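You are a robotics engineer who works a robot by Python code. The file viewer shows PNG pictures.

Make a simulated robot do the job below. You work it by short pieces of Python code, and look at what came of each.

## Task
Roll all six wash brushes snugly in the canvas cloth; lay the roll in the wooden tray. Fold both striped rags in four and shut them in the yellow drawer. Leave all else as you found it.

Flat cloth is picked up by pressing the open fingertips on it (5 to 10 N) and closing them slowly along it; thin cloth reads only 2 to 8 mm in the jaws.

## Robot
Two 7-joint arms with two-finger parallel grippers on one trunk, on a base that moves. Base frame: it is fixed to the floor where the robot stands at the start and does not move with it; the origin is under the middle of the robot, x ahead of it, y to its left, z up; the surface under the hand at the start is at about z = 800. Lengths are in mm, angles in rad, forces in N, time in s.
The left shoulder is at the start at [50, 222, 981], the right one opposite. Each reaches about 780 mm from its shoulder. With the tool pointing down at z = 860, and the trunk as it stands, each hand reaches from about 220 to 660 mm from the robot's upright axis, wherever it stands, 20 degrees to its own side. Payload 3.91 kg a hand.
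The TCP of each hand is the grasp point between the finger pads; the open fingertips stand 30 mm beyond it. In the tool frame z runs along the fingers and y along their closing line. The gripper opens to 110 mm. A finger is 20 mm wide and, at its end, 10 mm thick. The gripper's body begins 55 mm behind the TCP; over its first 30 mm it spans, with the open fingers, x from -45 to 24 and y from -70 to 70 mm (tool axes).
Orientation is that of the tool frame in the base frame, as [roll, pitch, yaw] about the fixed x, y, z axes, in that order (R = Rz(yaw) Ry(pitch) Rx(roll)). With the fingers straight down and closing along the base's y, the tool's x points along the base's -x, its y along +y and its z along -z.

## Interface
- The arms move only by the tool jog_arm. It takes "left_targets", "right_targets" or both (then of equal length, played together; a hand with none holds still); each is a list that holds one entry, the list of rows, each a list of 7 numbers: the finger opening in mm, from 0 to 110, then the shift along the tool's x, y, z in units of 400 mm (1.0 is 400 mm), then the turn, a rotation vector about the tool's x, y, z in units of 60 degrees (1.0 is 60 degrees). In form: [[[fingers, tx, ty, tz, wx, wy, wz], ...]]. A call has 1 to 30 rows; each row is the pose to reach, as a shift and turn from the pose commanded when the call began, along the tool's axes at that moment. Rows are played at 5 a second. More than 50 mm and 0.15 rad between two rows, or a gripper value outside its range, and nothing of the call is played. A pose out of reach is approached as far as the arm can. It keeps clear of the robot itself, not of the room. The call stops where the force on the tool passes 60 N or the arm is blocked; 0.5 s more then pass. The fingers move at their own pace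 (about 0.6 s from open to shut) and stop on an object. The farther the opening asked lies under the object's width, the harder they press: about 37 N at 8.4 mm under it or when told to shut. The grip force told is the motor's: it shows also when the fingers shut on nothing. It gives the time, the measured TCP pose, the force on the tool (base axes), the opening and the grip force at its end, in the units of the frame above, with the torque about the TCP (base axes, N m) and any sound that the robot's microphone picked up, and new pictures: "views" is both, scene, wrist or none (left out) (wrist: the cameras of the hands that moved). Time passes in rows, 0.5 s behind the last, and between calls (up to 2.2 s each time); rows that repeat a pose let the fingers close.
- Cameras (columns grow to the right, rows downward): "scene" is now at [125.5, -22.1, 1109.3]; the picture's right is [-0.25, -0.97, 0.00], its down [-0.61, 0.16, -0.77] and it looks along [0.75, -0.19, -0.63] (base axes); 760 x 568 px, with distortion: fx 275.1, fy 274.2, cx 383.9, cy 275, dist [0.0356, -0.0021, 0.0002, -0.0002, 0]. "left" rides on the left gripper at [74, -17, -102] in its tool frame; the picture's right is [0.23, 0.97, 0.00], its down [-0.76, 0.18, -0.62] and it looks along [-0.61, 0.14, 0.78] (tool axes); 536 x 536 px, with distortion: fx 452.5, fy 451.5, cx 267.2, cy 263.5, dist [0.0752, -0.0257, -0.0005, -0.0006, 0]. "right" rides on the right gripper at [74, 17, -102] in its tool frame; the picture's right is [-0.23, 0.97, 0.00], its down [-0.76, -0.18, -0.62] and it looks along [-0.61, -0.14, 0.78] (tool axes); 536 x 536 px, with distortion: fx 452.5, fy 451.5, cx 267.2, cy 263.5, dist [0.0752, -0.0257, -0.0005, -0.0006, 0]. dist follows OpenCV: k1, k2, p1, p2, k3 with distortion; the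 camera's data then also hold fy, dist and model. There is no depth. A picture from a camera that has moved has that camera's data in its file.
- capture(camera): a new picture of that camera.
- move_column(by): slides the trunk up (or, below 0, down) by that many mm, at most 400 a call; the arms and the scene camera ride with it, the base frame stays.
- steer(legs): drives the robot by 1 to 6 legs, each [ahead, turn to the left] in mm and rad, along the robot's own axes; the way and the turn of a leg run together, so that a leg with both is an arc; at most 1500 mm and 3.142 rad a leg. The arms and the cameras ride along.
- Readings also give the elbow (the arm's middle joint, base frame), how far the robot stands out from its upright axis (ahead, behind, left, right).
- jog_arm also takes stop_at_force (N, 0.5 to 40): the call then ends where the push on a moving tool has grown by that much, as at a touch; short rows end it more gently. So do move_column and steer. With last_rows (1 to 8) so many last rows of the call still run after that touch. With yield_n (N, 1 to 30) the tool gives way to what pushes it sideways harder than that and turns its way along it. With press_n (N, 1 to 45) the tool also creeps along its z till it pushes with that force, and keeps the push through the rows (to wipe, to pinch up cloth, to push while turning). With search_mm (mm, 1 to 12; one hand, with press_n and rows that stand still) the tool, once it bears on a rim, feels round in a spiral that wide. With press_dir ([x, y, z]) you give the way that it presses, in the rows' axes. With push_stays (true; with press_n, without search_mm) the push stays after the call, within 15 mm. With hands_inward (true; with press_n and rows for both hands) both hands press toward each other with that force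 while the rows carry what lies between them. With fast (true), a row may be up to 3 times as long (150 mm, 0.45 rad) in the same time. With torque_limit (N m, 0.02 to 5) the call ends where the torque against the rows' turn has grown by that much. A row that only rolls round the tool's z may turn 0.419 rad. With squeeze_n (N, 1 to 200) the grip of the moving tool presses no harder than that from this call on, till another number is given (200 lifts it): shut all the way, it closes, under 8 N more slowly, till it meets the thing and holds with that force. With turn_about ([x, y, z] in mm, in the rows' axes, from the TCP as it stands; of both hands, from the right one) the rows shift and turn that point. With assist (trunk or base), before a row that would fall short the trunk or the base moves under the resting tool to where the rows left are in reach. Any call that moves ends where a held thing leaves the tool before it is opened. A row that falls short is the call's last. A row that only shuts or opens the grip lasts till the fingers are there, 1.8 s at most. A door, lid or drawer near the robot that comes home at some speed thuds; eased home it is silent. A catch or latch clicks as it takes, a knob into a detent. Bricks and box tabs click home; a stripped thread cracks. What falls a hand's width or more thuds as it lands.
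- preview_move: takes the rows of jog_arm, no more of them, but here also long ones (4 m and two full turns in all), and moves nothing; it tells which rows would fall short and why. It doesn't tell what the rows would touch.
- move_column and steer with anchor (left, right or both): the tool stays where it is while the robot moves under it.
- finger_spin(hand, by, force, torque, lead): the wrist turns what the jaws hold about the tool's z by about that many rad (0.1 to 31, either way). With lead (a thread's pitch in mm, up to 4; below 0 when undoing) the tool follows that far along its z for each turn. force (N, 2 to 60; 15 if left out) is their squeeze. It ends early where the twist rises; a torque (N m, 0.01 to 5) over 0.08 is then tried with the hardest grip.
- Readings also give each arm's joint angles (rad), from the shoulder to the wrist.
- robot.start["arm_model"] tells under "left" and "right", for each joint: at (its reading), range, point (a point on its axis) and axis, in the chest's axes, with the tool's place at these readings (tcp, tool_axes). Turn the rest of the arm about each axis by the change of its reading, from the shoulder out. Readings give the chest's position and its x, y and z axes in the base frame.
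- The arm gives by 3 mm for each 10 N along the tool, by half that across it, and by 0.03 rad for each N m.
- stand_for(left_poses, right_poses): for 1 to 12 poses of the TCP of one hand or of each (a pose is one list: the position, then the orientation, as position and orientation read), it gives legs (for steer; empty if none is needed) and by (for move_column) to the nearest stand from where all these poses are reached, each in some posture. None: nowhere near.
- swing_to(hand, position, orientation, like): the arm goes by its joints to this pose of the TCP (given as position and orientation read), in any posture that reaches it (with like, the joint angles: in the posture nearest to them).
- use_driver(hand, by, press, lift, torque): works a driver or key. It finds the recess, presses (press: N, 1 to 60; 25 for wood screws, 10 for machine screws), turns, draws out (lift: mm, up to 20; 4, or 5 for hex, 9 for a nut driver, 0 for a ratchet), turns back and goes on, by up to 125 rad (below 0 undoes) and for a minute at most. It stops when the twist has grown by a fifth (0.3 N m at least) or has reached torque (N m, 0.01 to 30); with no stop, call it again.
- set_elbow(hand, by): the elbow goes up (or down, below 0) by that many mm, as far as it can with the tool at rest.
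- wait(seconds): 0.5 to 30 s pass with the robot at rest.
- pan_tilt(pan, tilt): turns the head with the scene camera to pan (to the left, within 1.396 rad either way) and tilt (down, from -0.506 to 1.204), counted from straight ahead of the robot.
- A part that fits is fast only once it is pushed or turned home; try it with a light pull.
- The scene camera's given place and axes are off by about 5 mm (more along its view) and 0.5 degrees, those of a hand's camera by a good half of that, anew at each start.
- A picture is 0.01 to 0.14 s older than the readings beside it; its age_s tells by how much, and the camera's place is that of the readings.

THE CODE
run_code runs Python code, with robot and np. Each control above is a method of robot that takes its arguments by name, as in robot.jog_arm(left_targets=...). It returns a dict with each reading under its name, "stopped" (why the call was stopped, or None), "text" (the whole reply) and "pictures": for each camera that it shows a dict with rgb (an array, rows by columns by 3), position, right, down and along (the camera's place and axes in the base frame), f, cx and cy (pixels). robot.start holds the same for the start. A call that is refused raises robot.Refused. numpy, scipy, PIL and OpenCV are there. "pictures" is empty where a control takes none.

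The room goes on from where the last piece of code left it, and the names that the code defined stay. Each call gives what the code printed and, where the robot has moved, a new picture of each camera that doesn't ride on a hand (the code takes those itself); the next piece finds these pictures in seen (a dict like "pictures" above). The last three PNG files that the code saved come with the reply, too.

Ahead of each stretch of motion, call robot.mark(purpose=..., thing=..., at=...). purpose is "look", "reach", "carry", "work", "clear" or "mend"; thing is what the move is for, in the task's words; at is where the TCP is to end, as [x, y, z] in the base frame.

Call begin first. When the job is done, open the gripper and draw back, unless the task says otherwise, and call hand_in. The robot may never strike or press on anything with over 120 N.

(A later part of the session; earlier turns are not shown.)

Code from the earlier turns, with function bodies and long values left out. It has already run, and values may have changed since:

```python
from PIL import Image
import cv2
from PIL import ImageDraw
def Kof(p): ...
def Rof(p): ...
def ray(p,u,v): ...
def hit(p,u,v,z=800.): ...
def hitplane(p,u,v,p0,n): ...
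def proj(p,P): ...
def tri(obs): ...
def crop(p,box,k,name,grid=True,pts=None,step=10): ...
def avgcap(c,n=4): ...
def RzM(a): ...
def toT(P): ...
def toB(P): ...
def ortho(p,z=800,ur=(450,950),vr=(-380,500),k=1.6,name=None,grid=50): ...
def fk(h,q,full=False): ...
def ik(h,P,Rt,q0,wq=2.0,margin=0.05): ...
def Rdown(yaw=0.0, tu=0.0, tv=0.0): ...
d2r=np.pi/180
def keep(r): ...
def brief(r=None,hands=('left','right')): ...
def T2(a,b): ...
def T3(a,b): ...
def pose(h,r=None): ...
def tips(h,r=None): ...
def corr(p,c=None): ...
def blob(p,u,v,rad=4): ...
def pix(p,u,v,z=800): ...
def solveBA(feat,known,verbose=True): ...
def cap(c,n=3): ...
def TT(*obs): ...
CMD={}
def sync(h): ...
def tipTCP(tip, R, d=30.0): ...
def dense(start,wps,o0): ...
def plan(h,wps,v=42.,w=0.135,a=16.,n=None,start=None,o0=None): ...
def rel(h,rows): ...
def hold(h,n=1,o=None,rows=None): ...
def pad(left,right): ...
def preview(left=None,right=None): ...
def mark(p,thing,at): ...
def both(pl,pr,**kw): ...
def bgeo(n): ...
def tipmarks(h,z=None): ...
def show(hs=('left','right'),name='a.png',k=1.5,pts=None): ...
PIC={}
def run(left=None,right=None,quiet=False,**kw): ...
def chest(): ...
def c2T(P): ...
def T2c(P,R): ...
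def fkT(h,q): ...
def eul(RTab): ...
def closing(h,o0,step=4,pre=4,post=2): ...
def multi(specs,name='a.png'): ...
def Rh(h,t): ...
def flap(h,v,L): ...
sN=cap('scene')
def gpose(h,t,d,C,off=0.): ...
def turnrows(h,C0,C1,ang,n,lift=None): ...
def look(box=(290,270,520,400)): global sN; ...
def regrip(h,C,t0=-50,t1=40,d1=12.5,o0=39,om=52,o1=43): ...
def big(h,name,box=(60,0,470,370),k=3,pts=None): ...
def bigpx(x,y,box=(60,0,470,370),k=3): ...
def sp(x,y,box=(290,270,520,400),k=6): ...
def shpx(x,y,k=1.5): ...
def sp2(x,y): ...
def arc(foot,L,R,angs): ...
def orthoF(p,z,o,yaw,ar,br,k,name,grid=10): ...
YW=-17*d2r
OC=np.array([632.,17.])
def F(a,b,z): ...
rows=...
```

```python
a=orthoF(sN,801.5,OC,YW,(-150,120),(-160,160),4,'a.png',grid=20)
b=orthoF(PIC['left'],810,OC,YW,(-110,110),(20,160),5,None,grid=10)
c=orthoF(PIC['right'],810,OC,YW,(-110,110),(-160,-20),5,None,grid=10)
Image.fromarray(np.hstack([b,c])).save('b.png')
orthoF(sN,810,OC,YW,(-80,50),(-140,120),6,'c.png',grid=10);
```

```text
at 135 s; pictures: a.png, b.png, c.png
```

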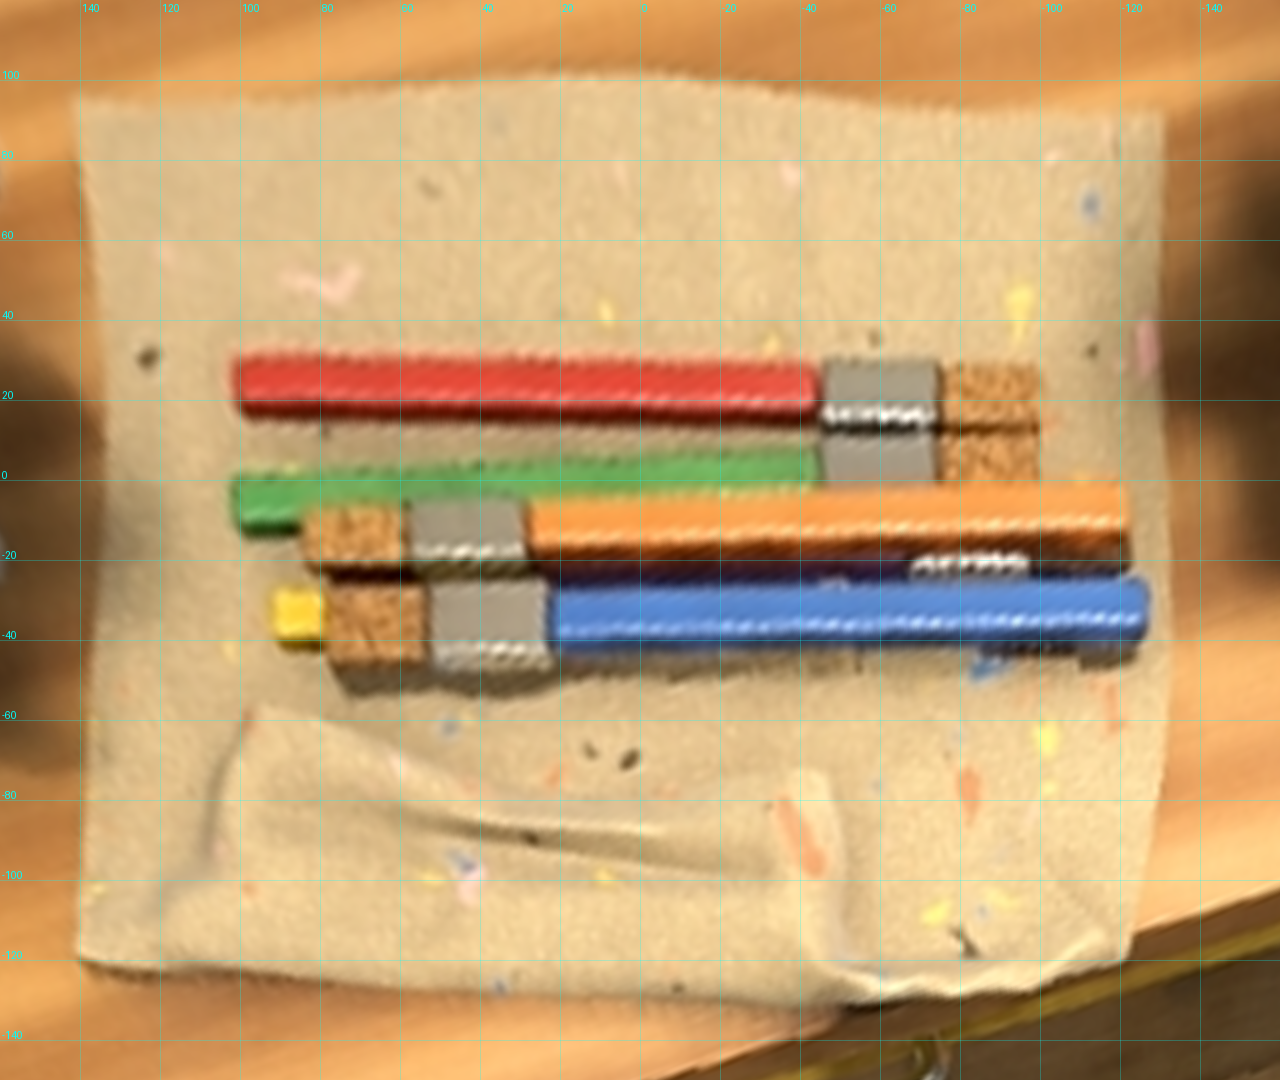

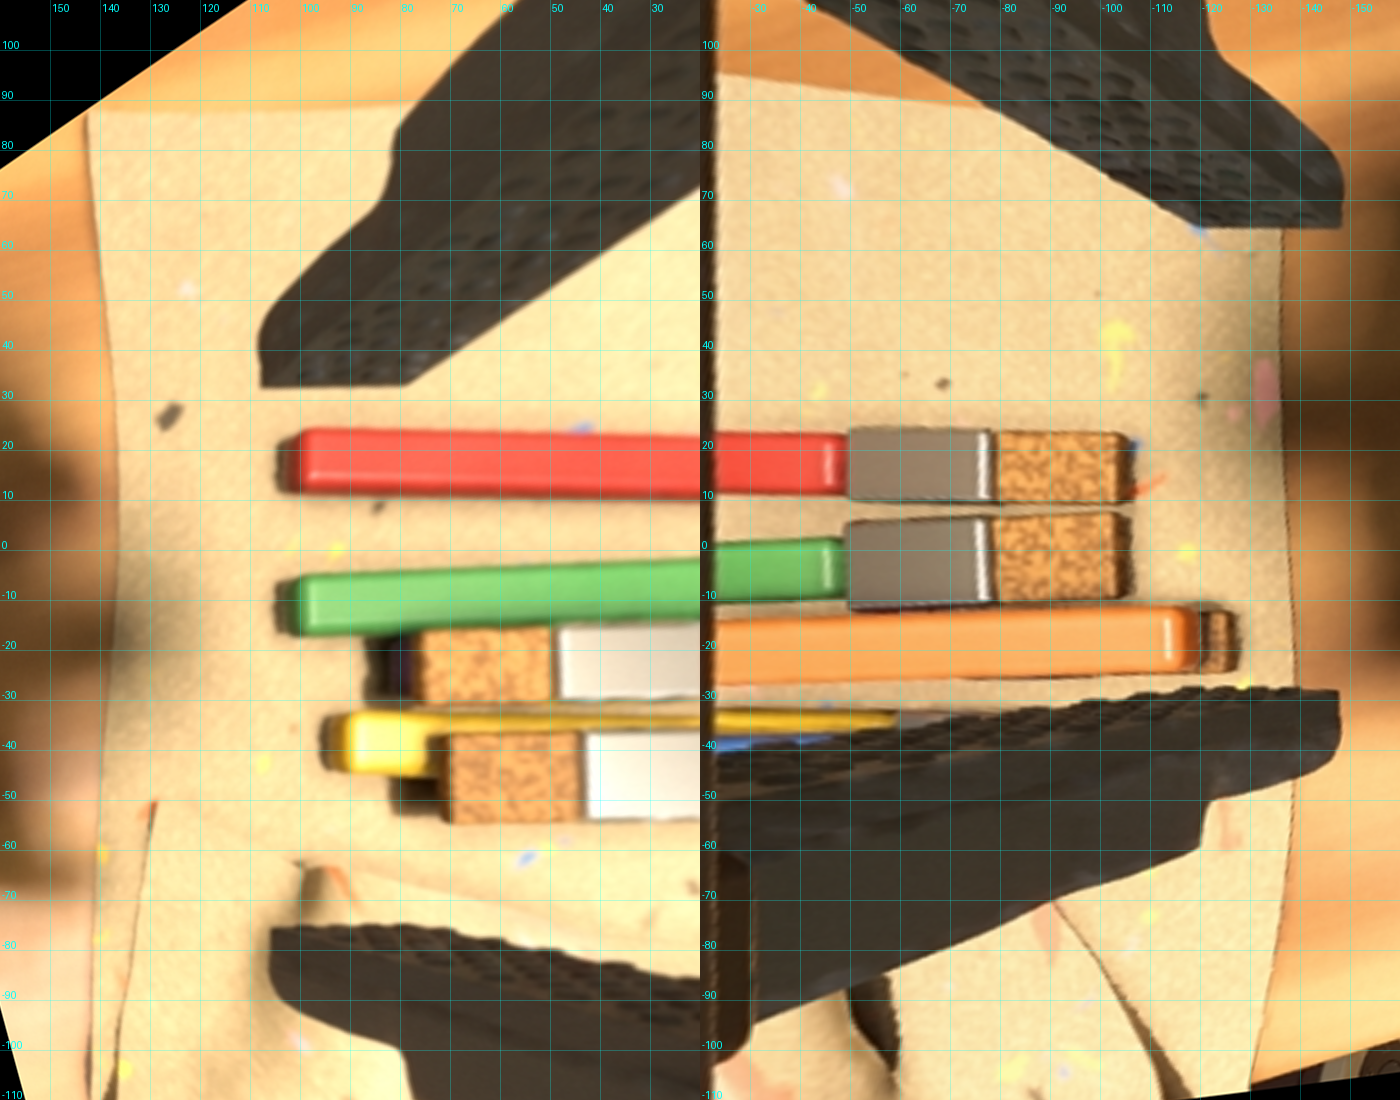

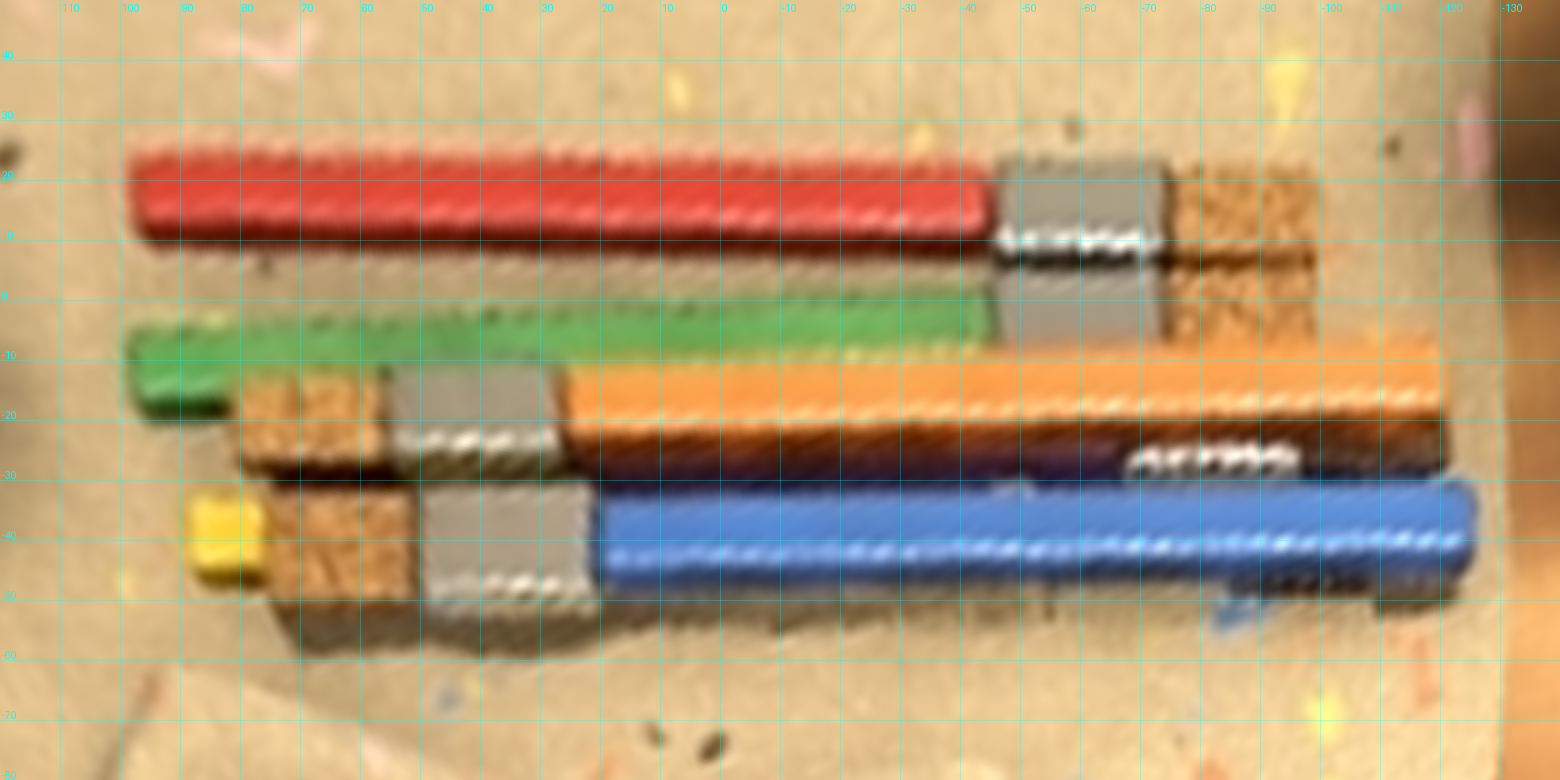

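```python
RL=Rdown(-np.pi/2+YW); RR=Rdown(np.pi/2+YW)
am=robot.start['arm_model']['left']
print({k:(v if k!='joints' else None) for k,v in am.items()} if isinstance(am,dict) else am)
pl=plan('left',[(F(19.3,72,868),RL,20),(F(19.3,70,846),RL,20)])
preview(left=pl)
mark('reach','red wash brush',F(19.3,70,833))
run(left=pl)
PIC['left']=cap('left')
b=orthoF(PIC['left'],810,OC,YW,(-110,60),(0,140),6,'a.png',grid=10)
show(('left',),'b.png')
```

```text
{'at': [1.92457, 0.39287, -1.51826, 1.68878, 1.91951, -1.71793, 1.32383], 'range': [[-1.15192, 2.96706], [-0.40143, 2.56563], [-2.56563, 2.56563], [0.03491, 2.51327], [-2.86234, 2.86234], [-2.00713, 2.00713], [-3.00197, 3.00197]], 'point': [[50.0, 157.8, 0.0], [50.0, 222.2, 0.0], [127.4, 256.4, 28.6], [314.7, 317.7, 98.9], [354.5, 234.6, 118.8], [400.7, 46.3, 146.8], [400.7, 46.6, 91.8]], 'axis': [[0.0, -1.0, 0.0], [-0.3465, 0.0, 0.938], [-0.8666, -0.3829, -0.3201], [0.3649, -0.0485, -0.9298], [-0.236, 0.9612, -0.1428], [-0.9711, -0.2386, -0.0011], [-0.0002, -0.004, 1.0]], 'slides': [False, False, False, False, False, False, False], 'tcp': [400.7, 47.1, -43.2], 'tool_axes': [[-1.0, 0.006, -0.0002], [0.006, 1.0, 0.004], [0.0002, 0.004, -1.0]]}
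6 rows: every row is in reach
t 137.0 stopped None base [205.0, -13.5, -0.263] chest z 1096.4 {}
  left T [670.7  78.5 845.6] w 37.5 gf 0.0 F [0.5 0.6 0.7] q [ 1.56  0.3  -1.76  1.46  1.58 -1.39 -0.7 ]
at 138 s; pictures: scene, a.png, b.png
```

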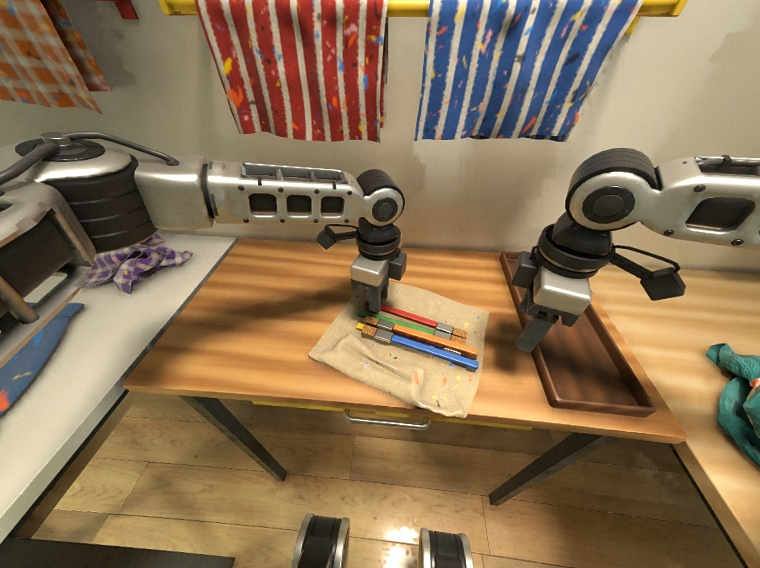

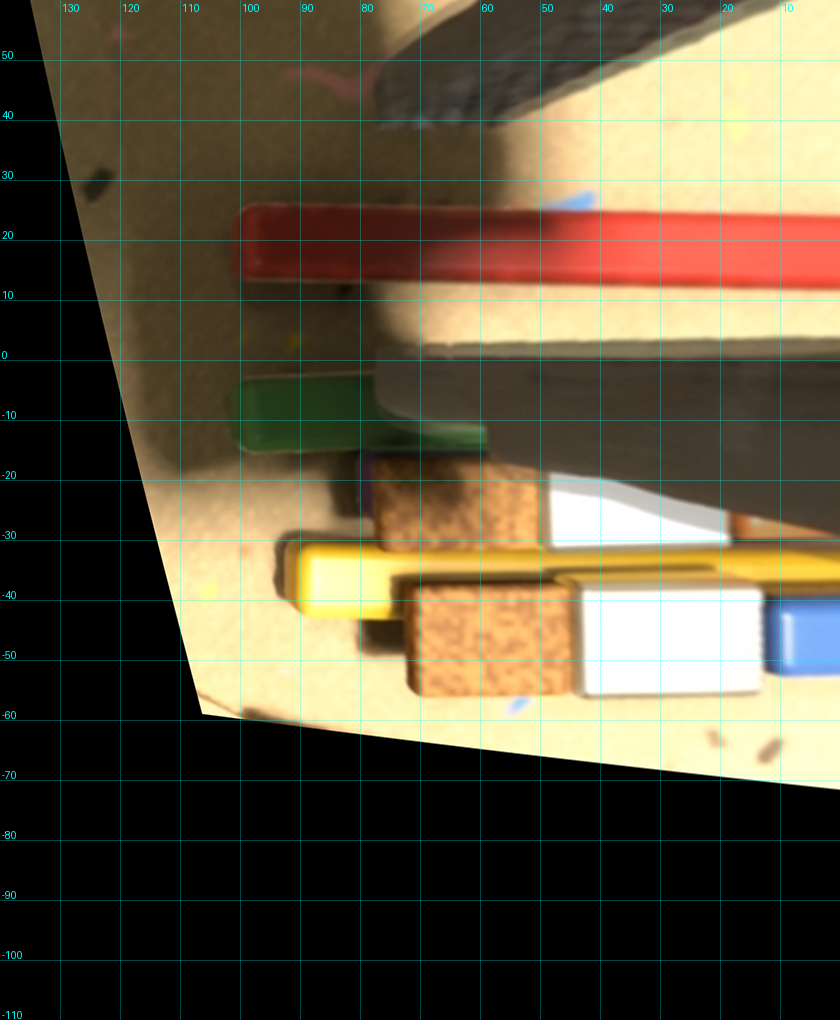

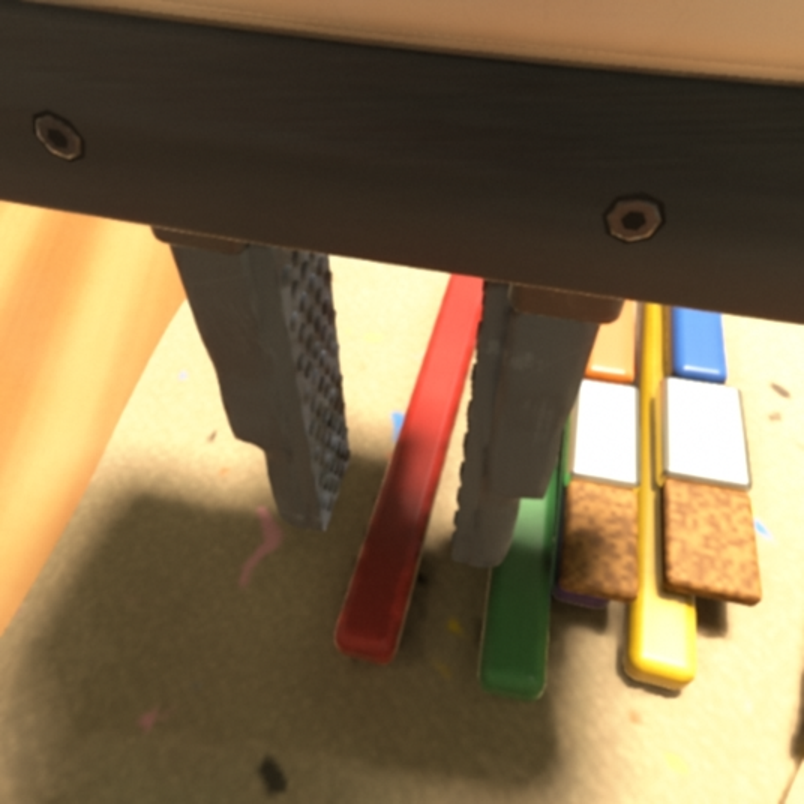

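```python
r=robot.capture(camera='left'); print(r['text'][:600])
show(('left',),'b.png')
```

```text
taken
at 138 s; pictures: b.png
```

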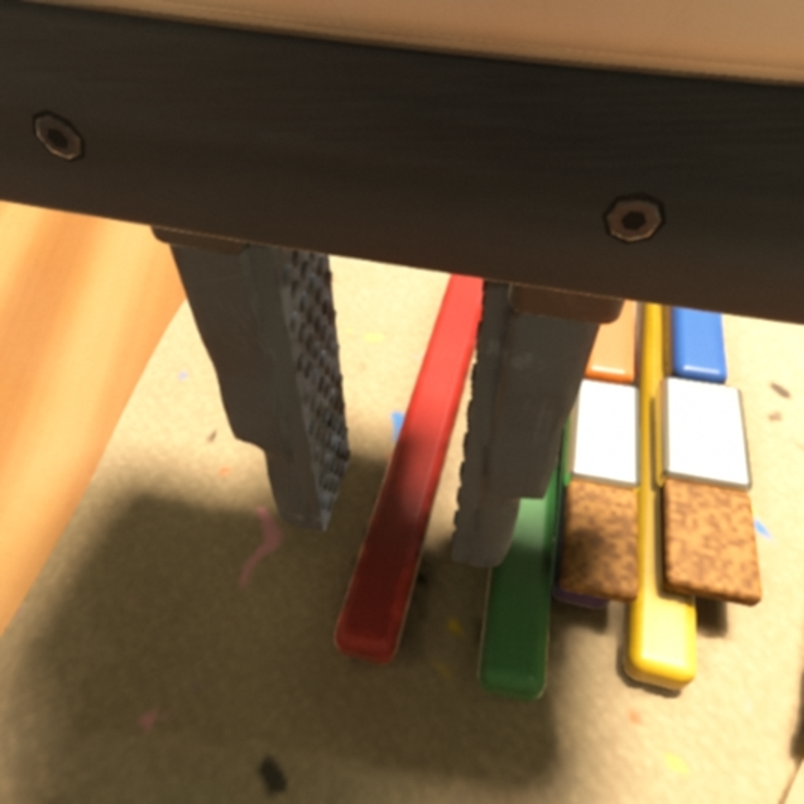

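```python
r=run(left=[(F(20.3,70,845),RL,19.)]*2,squeeze_n=15)
```

```text
t 138.5 stopped None base [205.0, -13.5, -0.263] chest z 1096.4 {}
  left T [672.1  77.7 845.1] w 18.3 gf 0.0 F [0.7 0.9 0.3] q [ 1.56  0.29 -1.76  1.45  1.58 -1.39 -0.7 ]
at 139 s; pictures: scene
```

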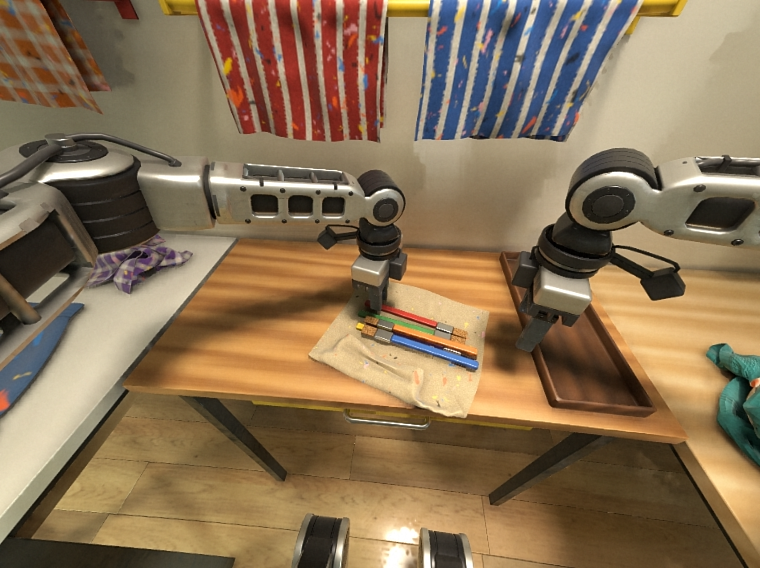

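```python
pl=plan('left',[(F(20.0,70,833.3),RL,19.)],v=10)
run(left=pl,quiet=False)
run(left=hold('left',2,0),squeeze_n=15)
show(('left',),'b.png')
```

```text
t 139.6 stopped None base [205.1, -13.5, -0.263] chest z 1098.5 {}
  left T [672.1  78.7 833.6] w 18.3 gf 0.1 F [ 1.  -1.3  0.3] q [ 1.54  0.29 -1.78  1.44  1.57 -1.36 -0.7 ]
t 140.5 stopped None base [205.0, -13.5, -0.263] chest z 1098.4 {}
  left T [672.   78.4 833.7] w 12.1 gf 13.4 F [ 0.7 -1.2  0.2] q [ 1.55  0.29 -1.78  1.44  1.57 -1.36 -0.7 ]
at 141 s; pictures: scene, b.png
```

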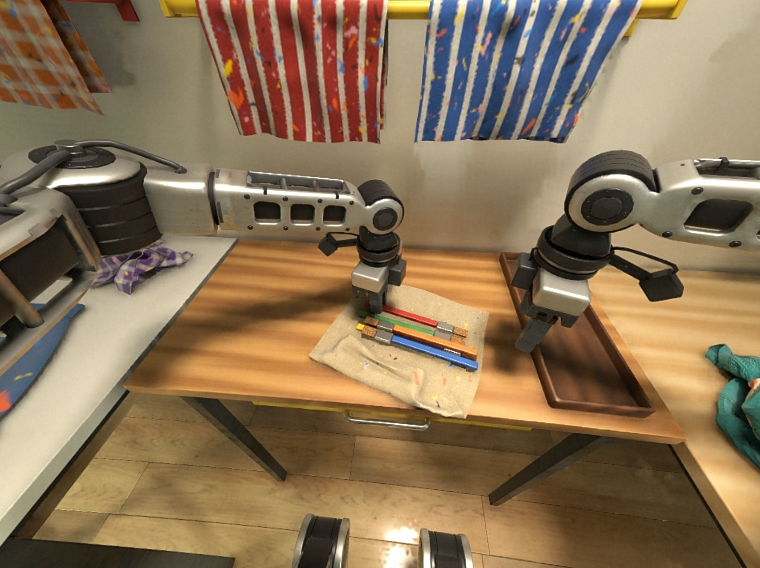

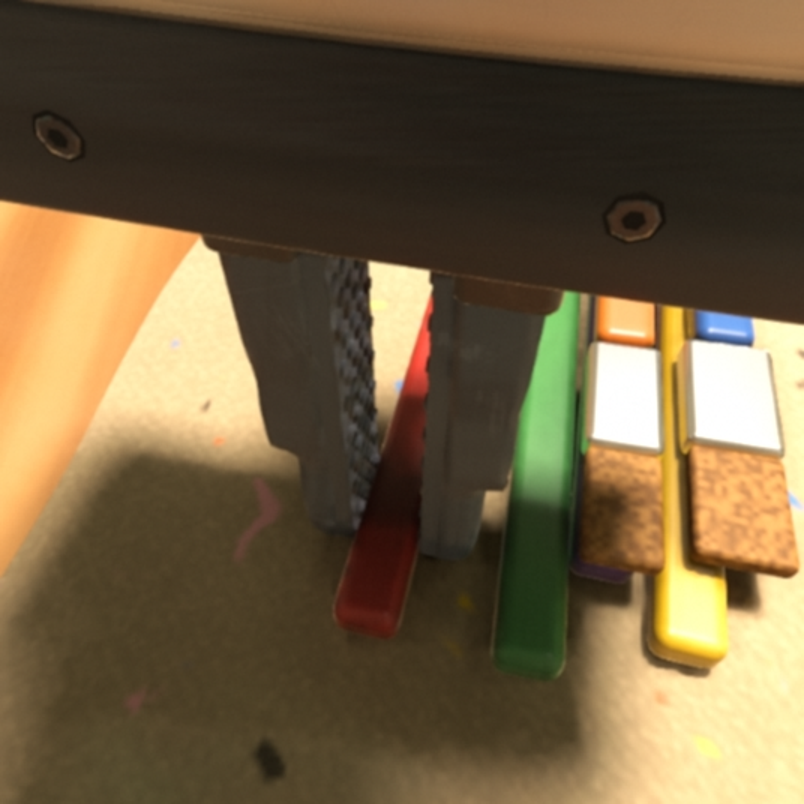

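```python
pl=plan('left',[(F(20,70,850),RL,0,25),(F(48,128,868),RL,0,30)])
pr=plan('right',[(F(-22,-60,885),RR,70),(F(-22,-12,856),RR,70)])
pr=hold('right',2,70)+pr
preview(left=pl,right=pr)
mark('carry','wash brushes',F(-22,-12,856))
run(left=pl,right=pr,squeeze_n=15)
PIC['right']=cap('right')
b=orthoF(PIC['right'],810,OC,YW,(-110,60),(-120,40),6,'a.png',grid=10)
show(('left','right'),'b.png')
```

```text
9 rows: every row is in reach
t 142.7 stopped None base [205.0, -13.5, -0.263] chest z 1096.5 {}
  left T [715.5 125.  868.6] w 12.1 gf 12.9 F [ 0.8 -0.4 -0.9] q [ 1.6   0.35 -1.75  1.32  1.64 -1.42 -0.9 ]
  right T [607.6  12.4 856. ] w 70.1 gf 0.1 F [-1.8 -0.5  0.7] q [ 1.6   0.33 -1.78  1.72  1.57 -1.38  0.11]
at 143 s; pictures: scene, a.png, b.png
```

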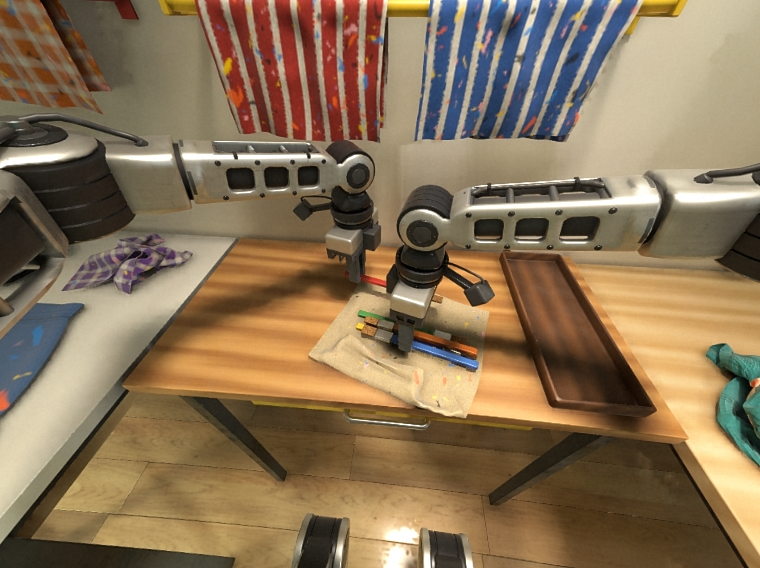

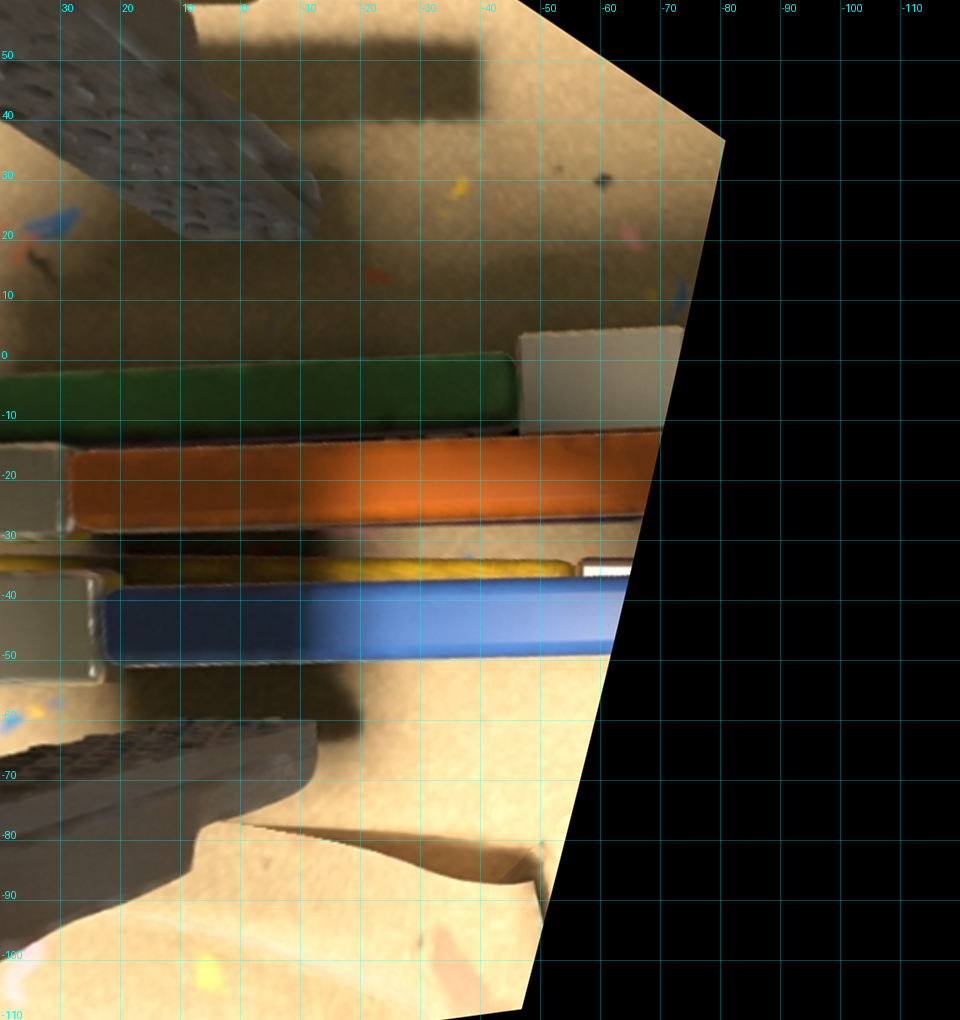

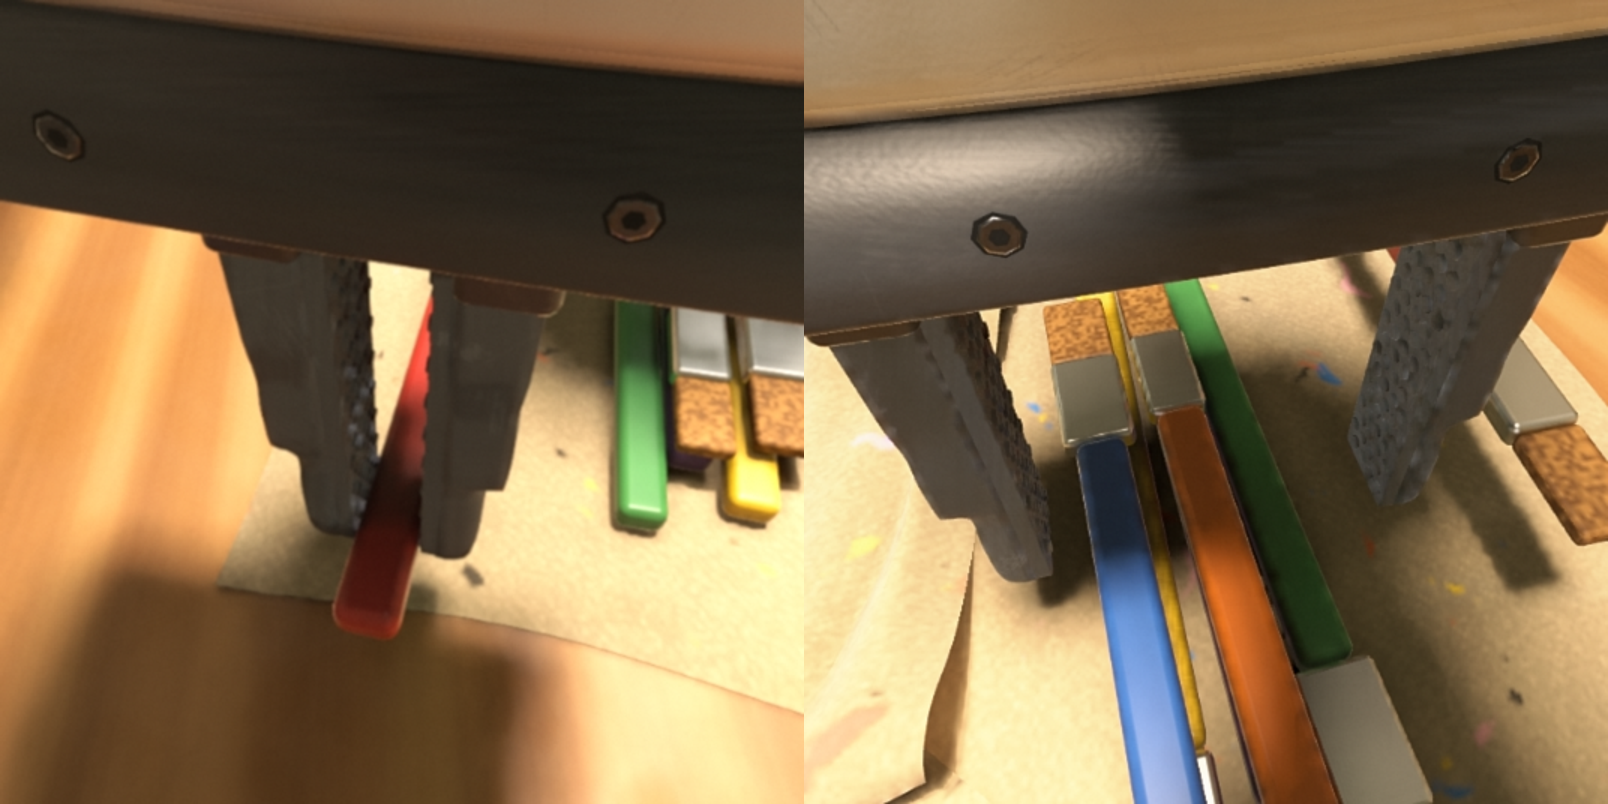

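```python
pRt1=PIC['right']
mark('reach','wash brushes',F(-21,-12,833.2))
pr=plan('right',[(F(-21,-12,833.2),RR,70)],v=15)
run(right=pr)
mark('work','wash brushes',F(-21,-12,833.2))
P,R=CMD['right']
run(right=[(P,R,float(o)) for o in (62,56,51,47,43,38,30,0,0)],squeeze_n=12)
PIC['right']=cap('right')
b=orthoF(PIC['right'],810,OC,YW,(-110,60),(-120,40),6,'a.png',grid=10)
look()
```

```text
t 143.7 stopped None base [205.0, -13.5, -0.263] chest z 1096.5 {}
  right T [608.7  11.3 833.4] w 70.1 gf 0.0 F [-1.  -0.4  0.7] q [ 1.56  0.33 -1.8   1.7   1.53 -1.34  0.11]
t 156.7 stopped None base [205.0, -13.5, -0.263] chest z 1096.5 {}
  right T [608.7  11.4 833.2] w 41.2 gf 13.1 F [-1.1 -0.3  0.8] q [ 1.56  0.32 -1.8   1.7   1.53 -1.34  0.11]
at 158 s; pictures: scene, a.png, b.png
```

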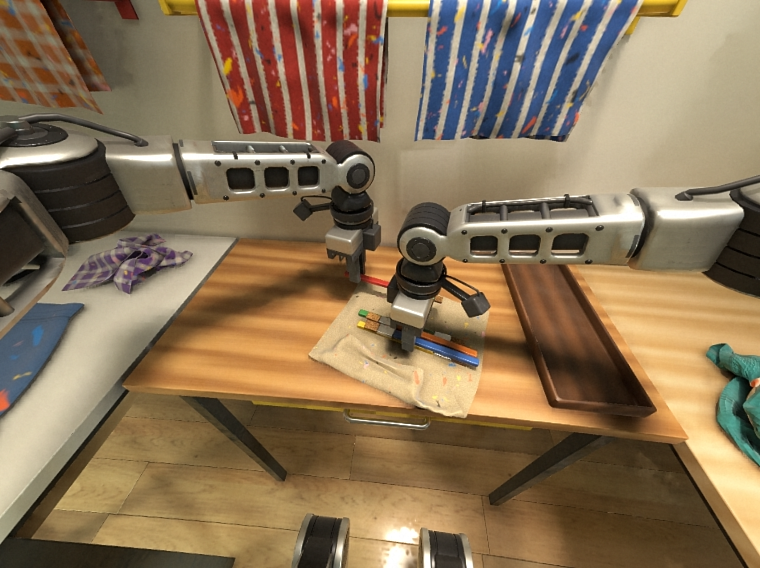

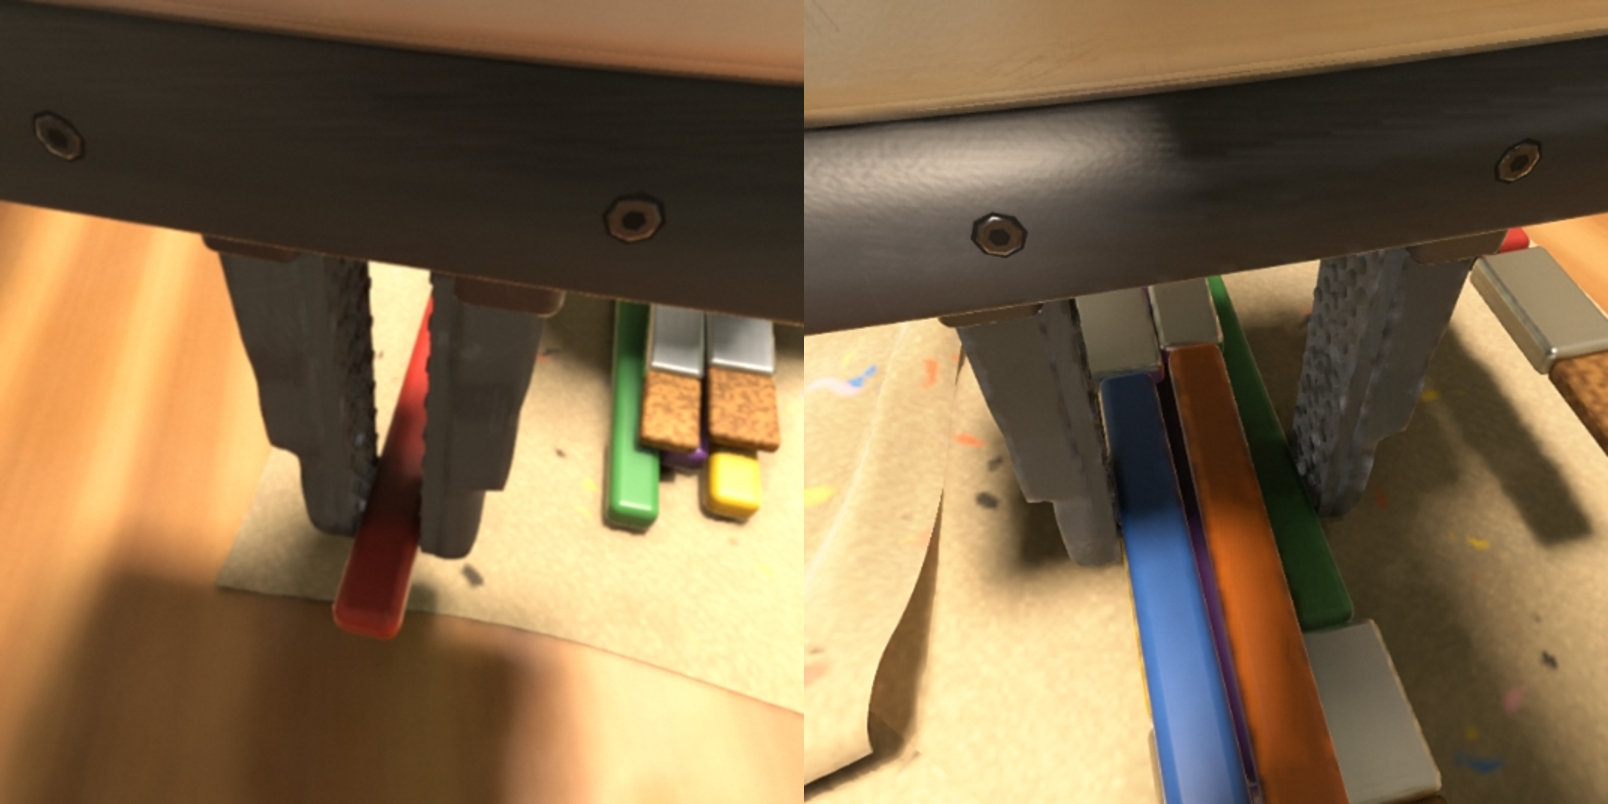

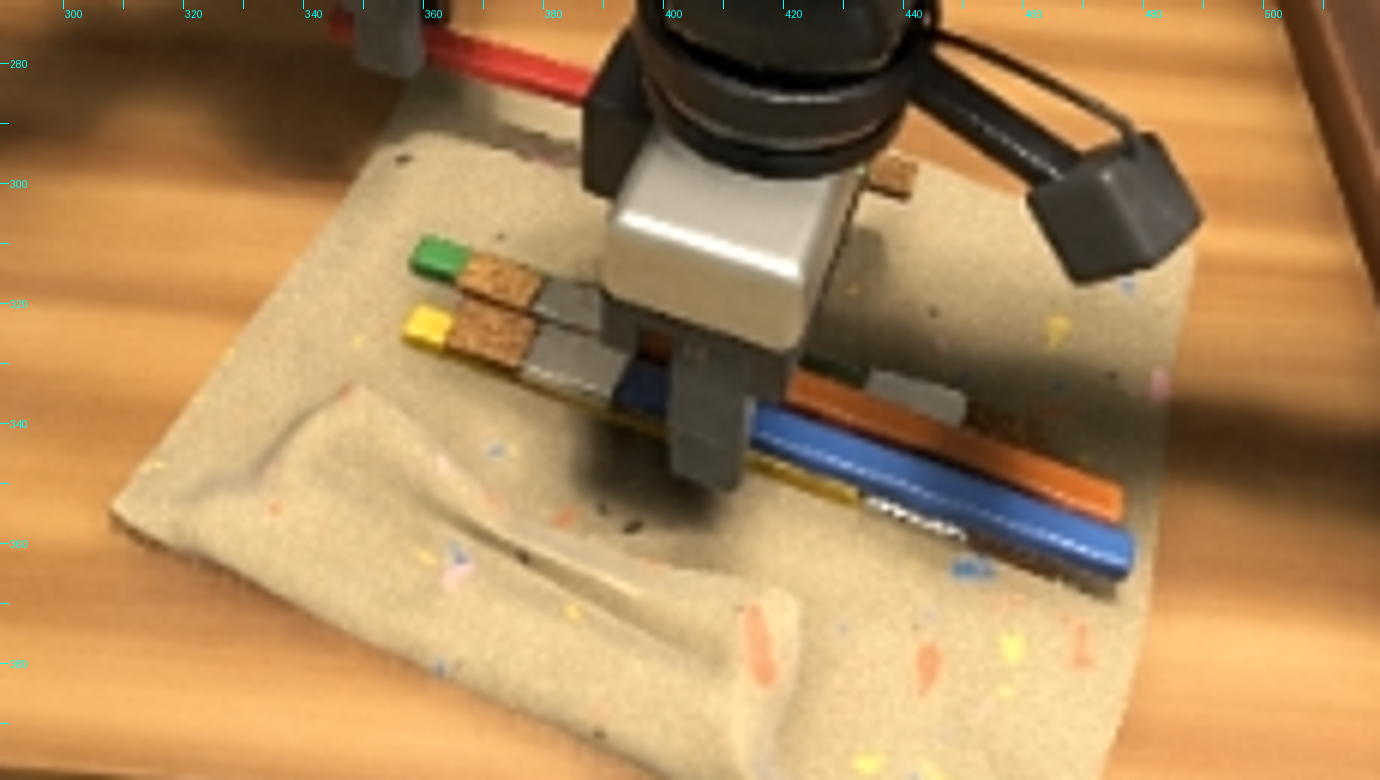

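```python
mark('carry','wash brushes',F(-22,3,833.2))
pr=plan('right',[(F(-21,-12,837),RR,0),(F(-21.5,-4,838),RR,0),(F(-22,3,837),RR,0),(F(-22,3,833.2),RR,0)],v=6)
run(right=pr)
look()
b=orthoF(PIC['right'],818,OC,YW,(-110,60),(-120,40),6,None,grid=10)
a=orthoF(PIC['left'],818,OC,YW,(-110,60),(20,140),6,None,grid=10)
Image.fromarray(np.hstack([a,b])).save('c.png')
```

```text
t 159.6 stopped None base [205.0, -13.5, -0.263] chest z 1096.5 {}
  right T [611.8  26.1 833.3] w 41.2 gf 12.6 F [-1.  -1.2 -1.1] q [ 1.55  0.28 -1.79  1.66  1.53 -1.35  0.11]
at 161 s; pictures: scene, a.png, b.png, c.png
```

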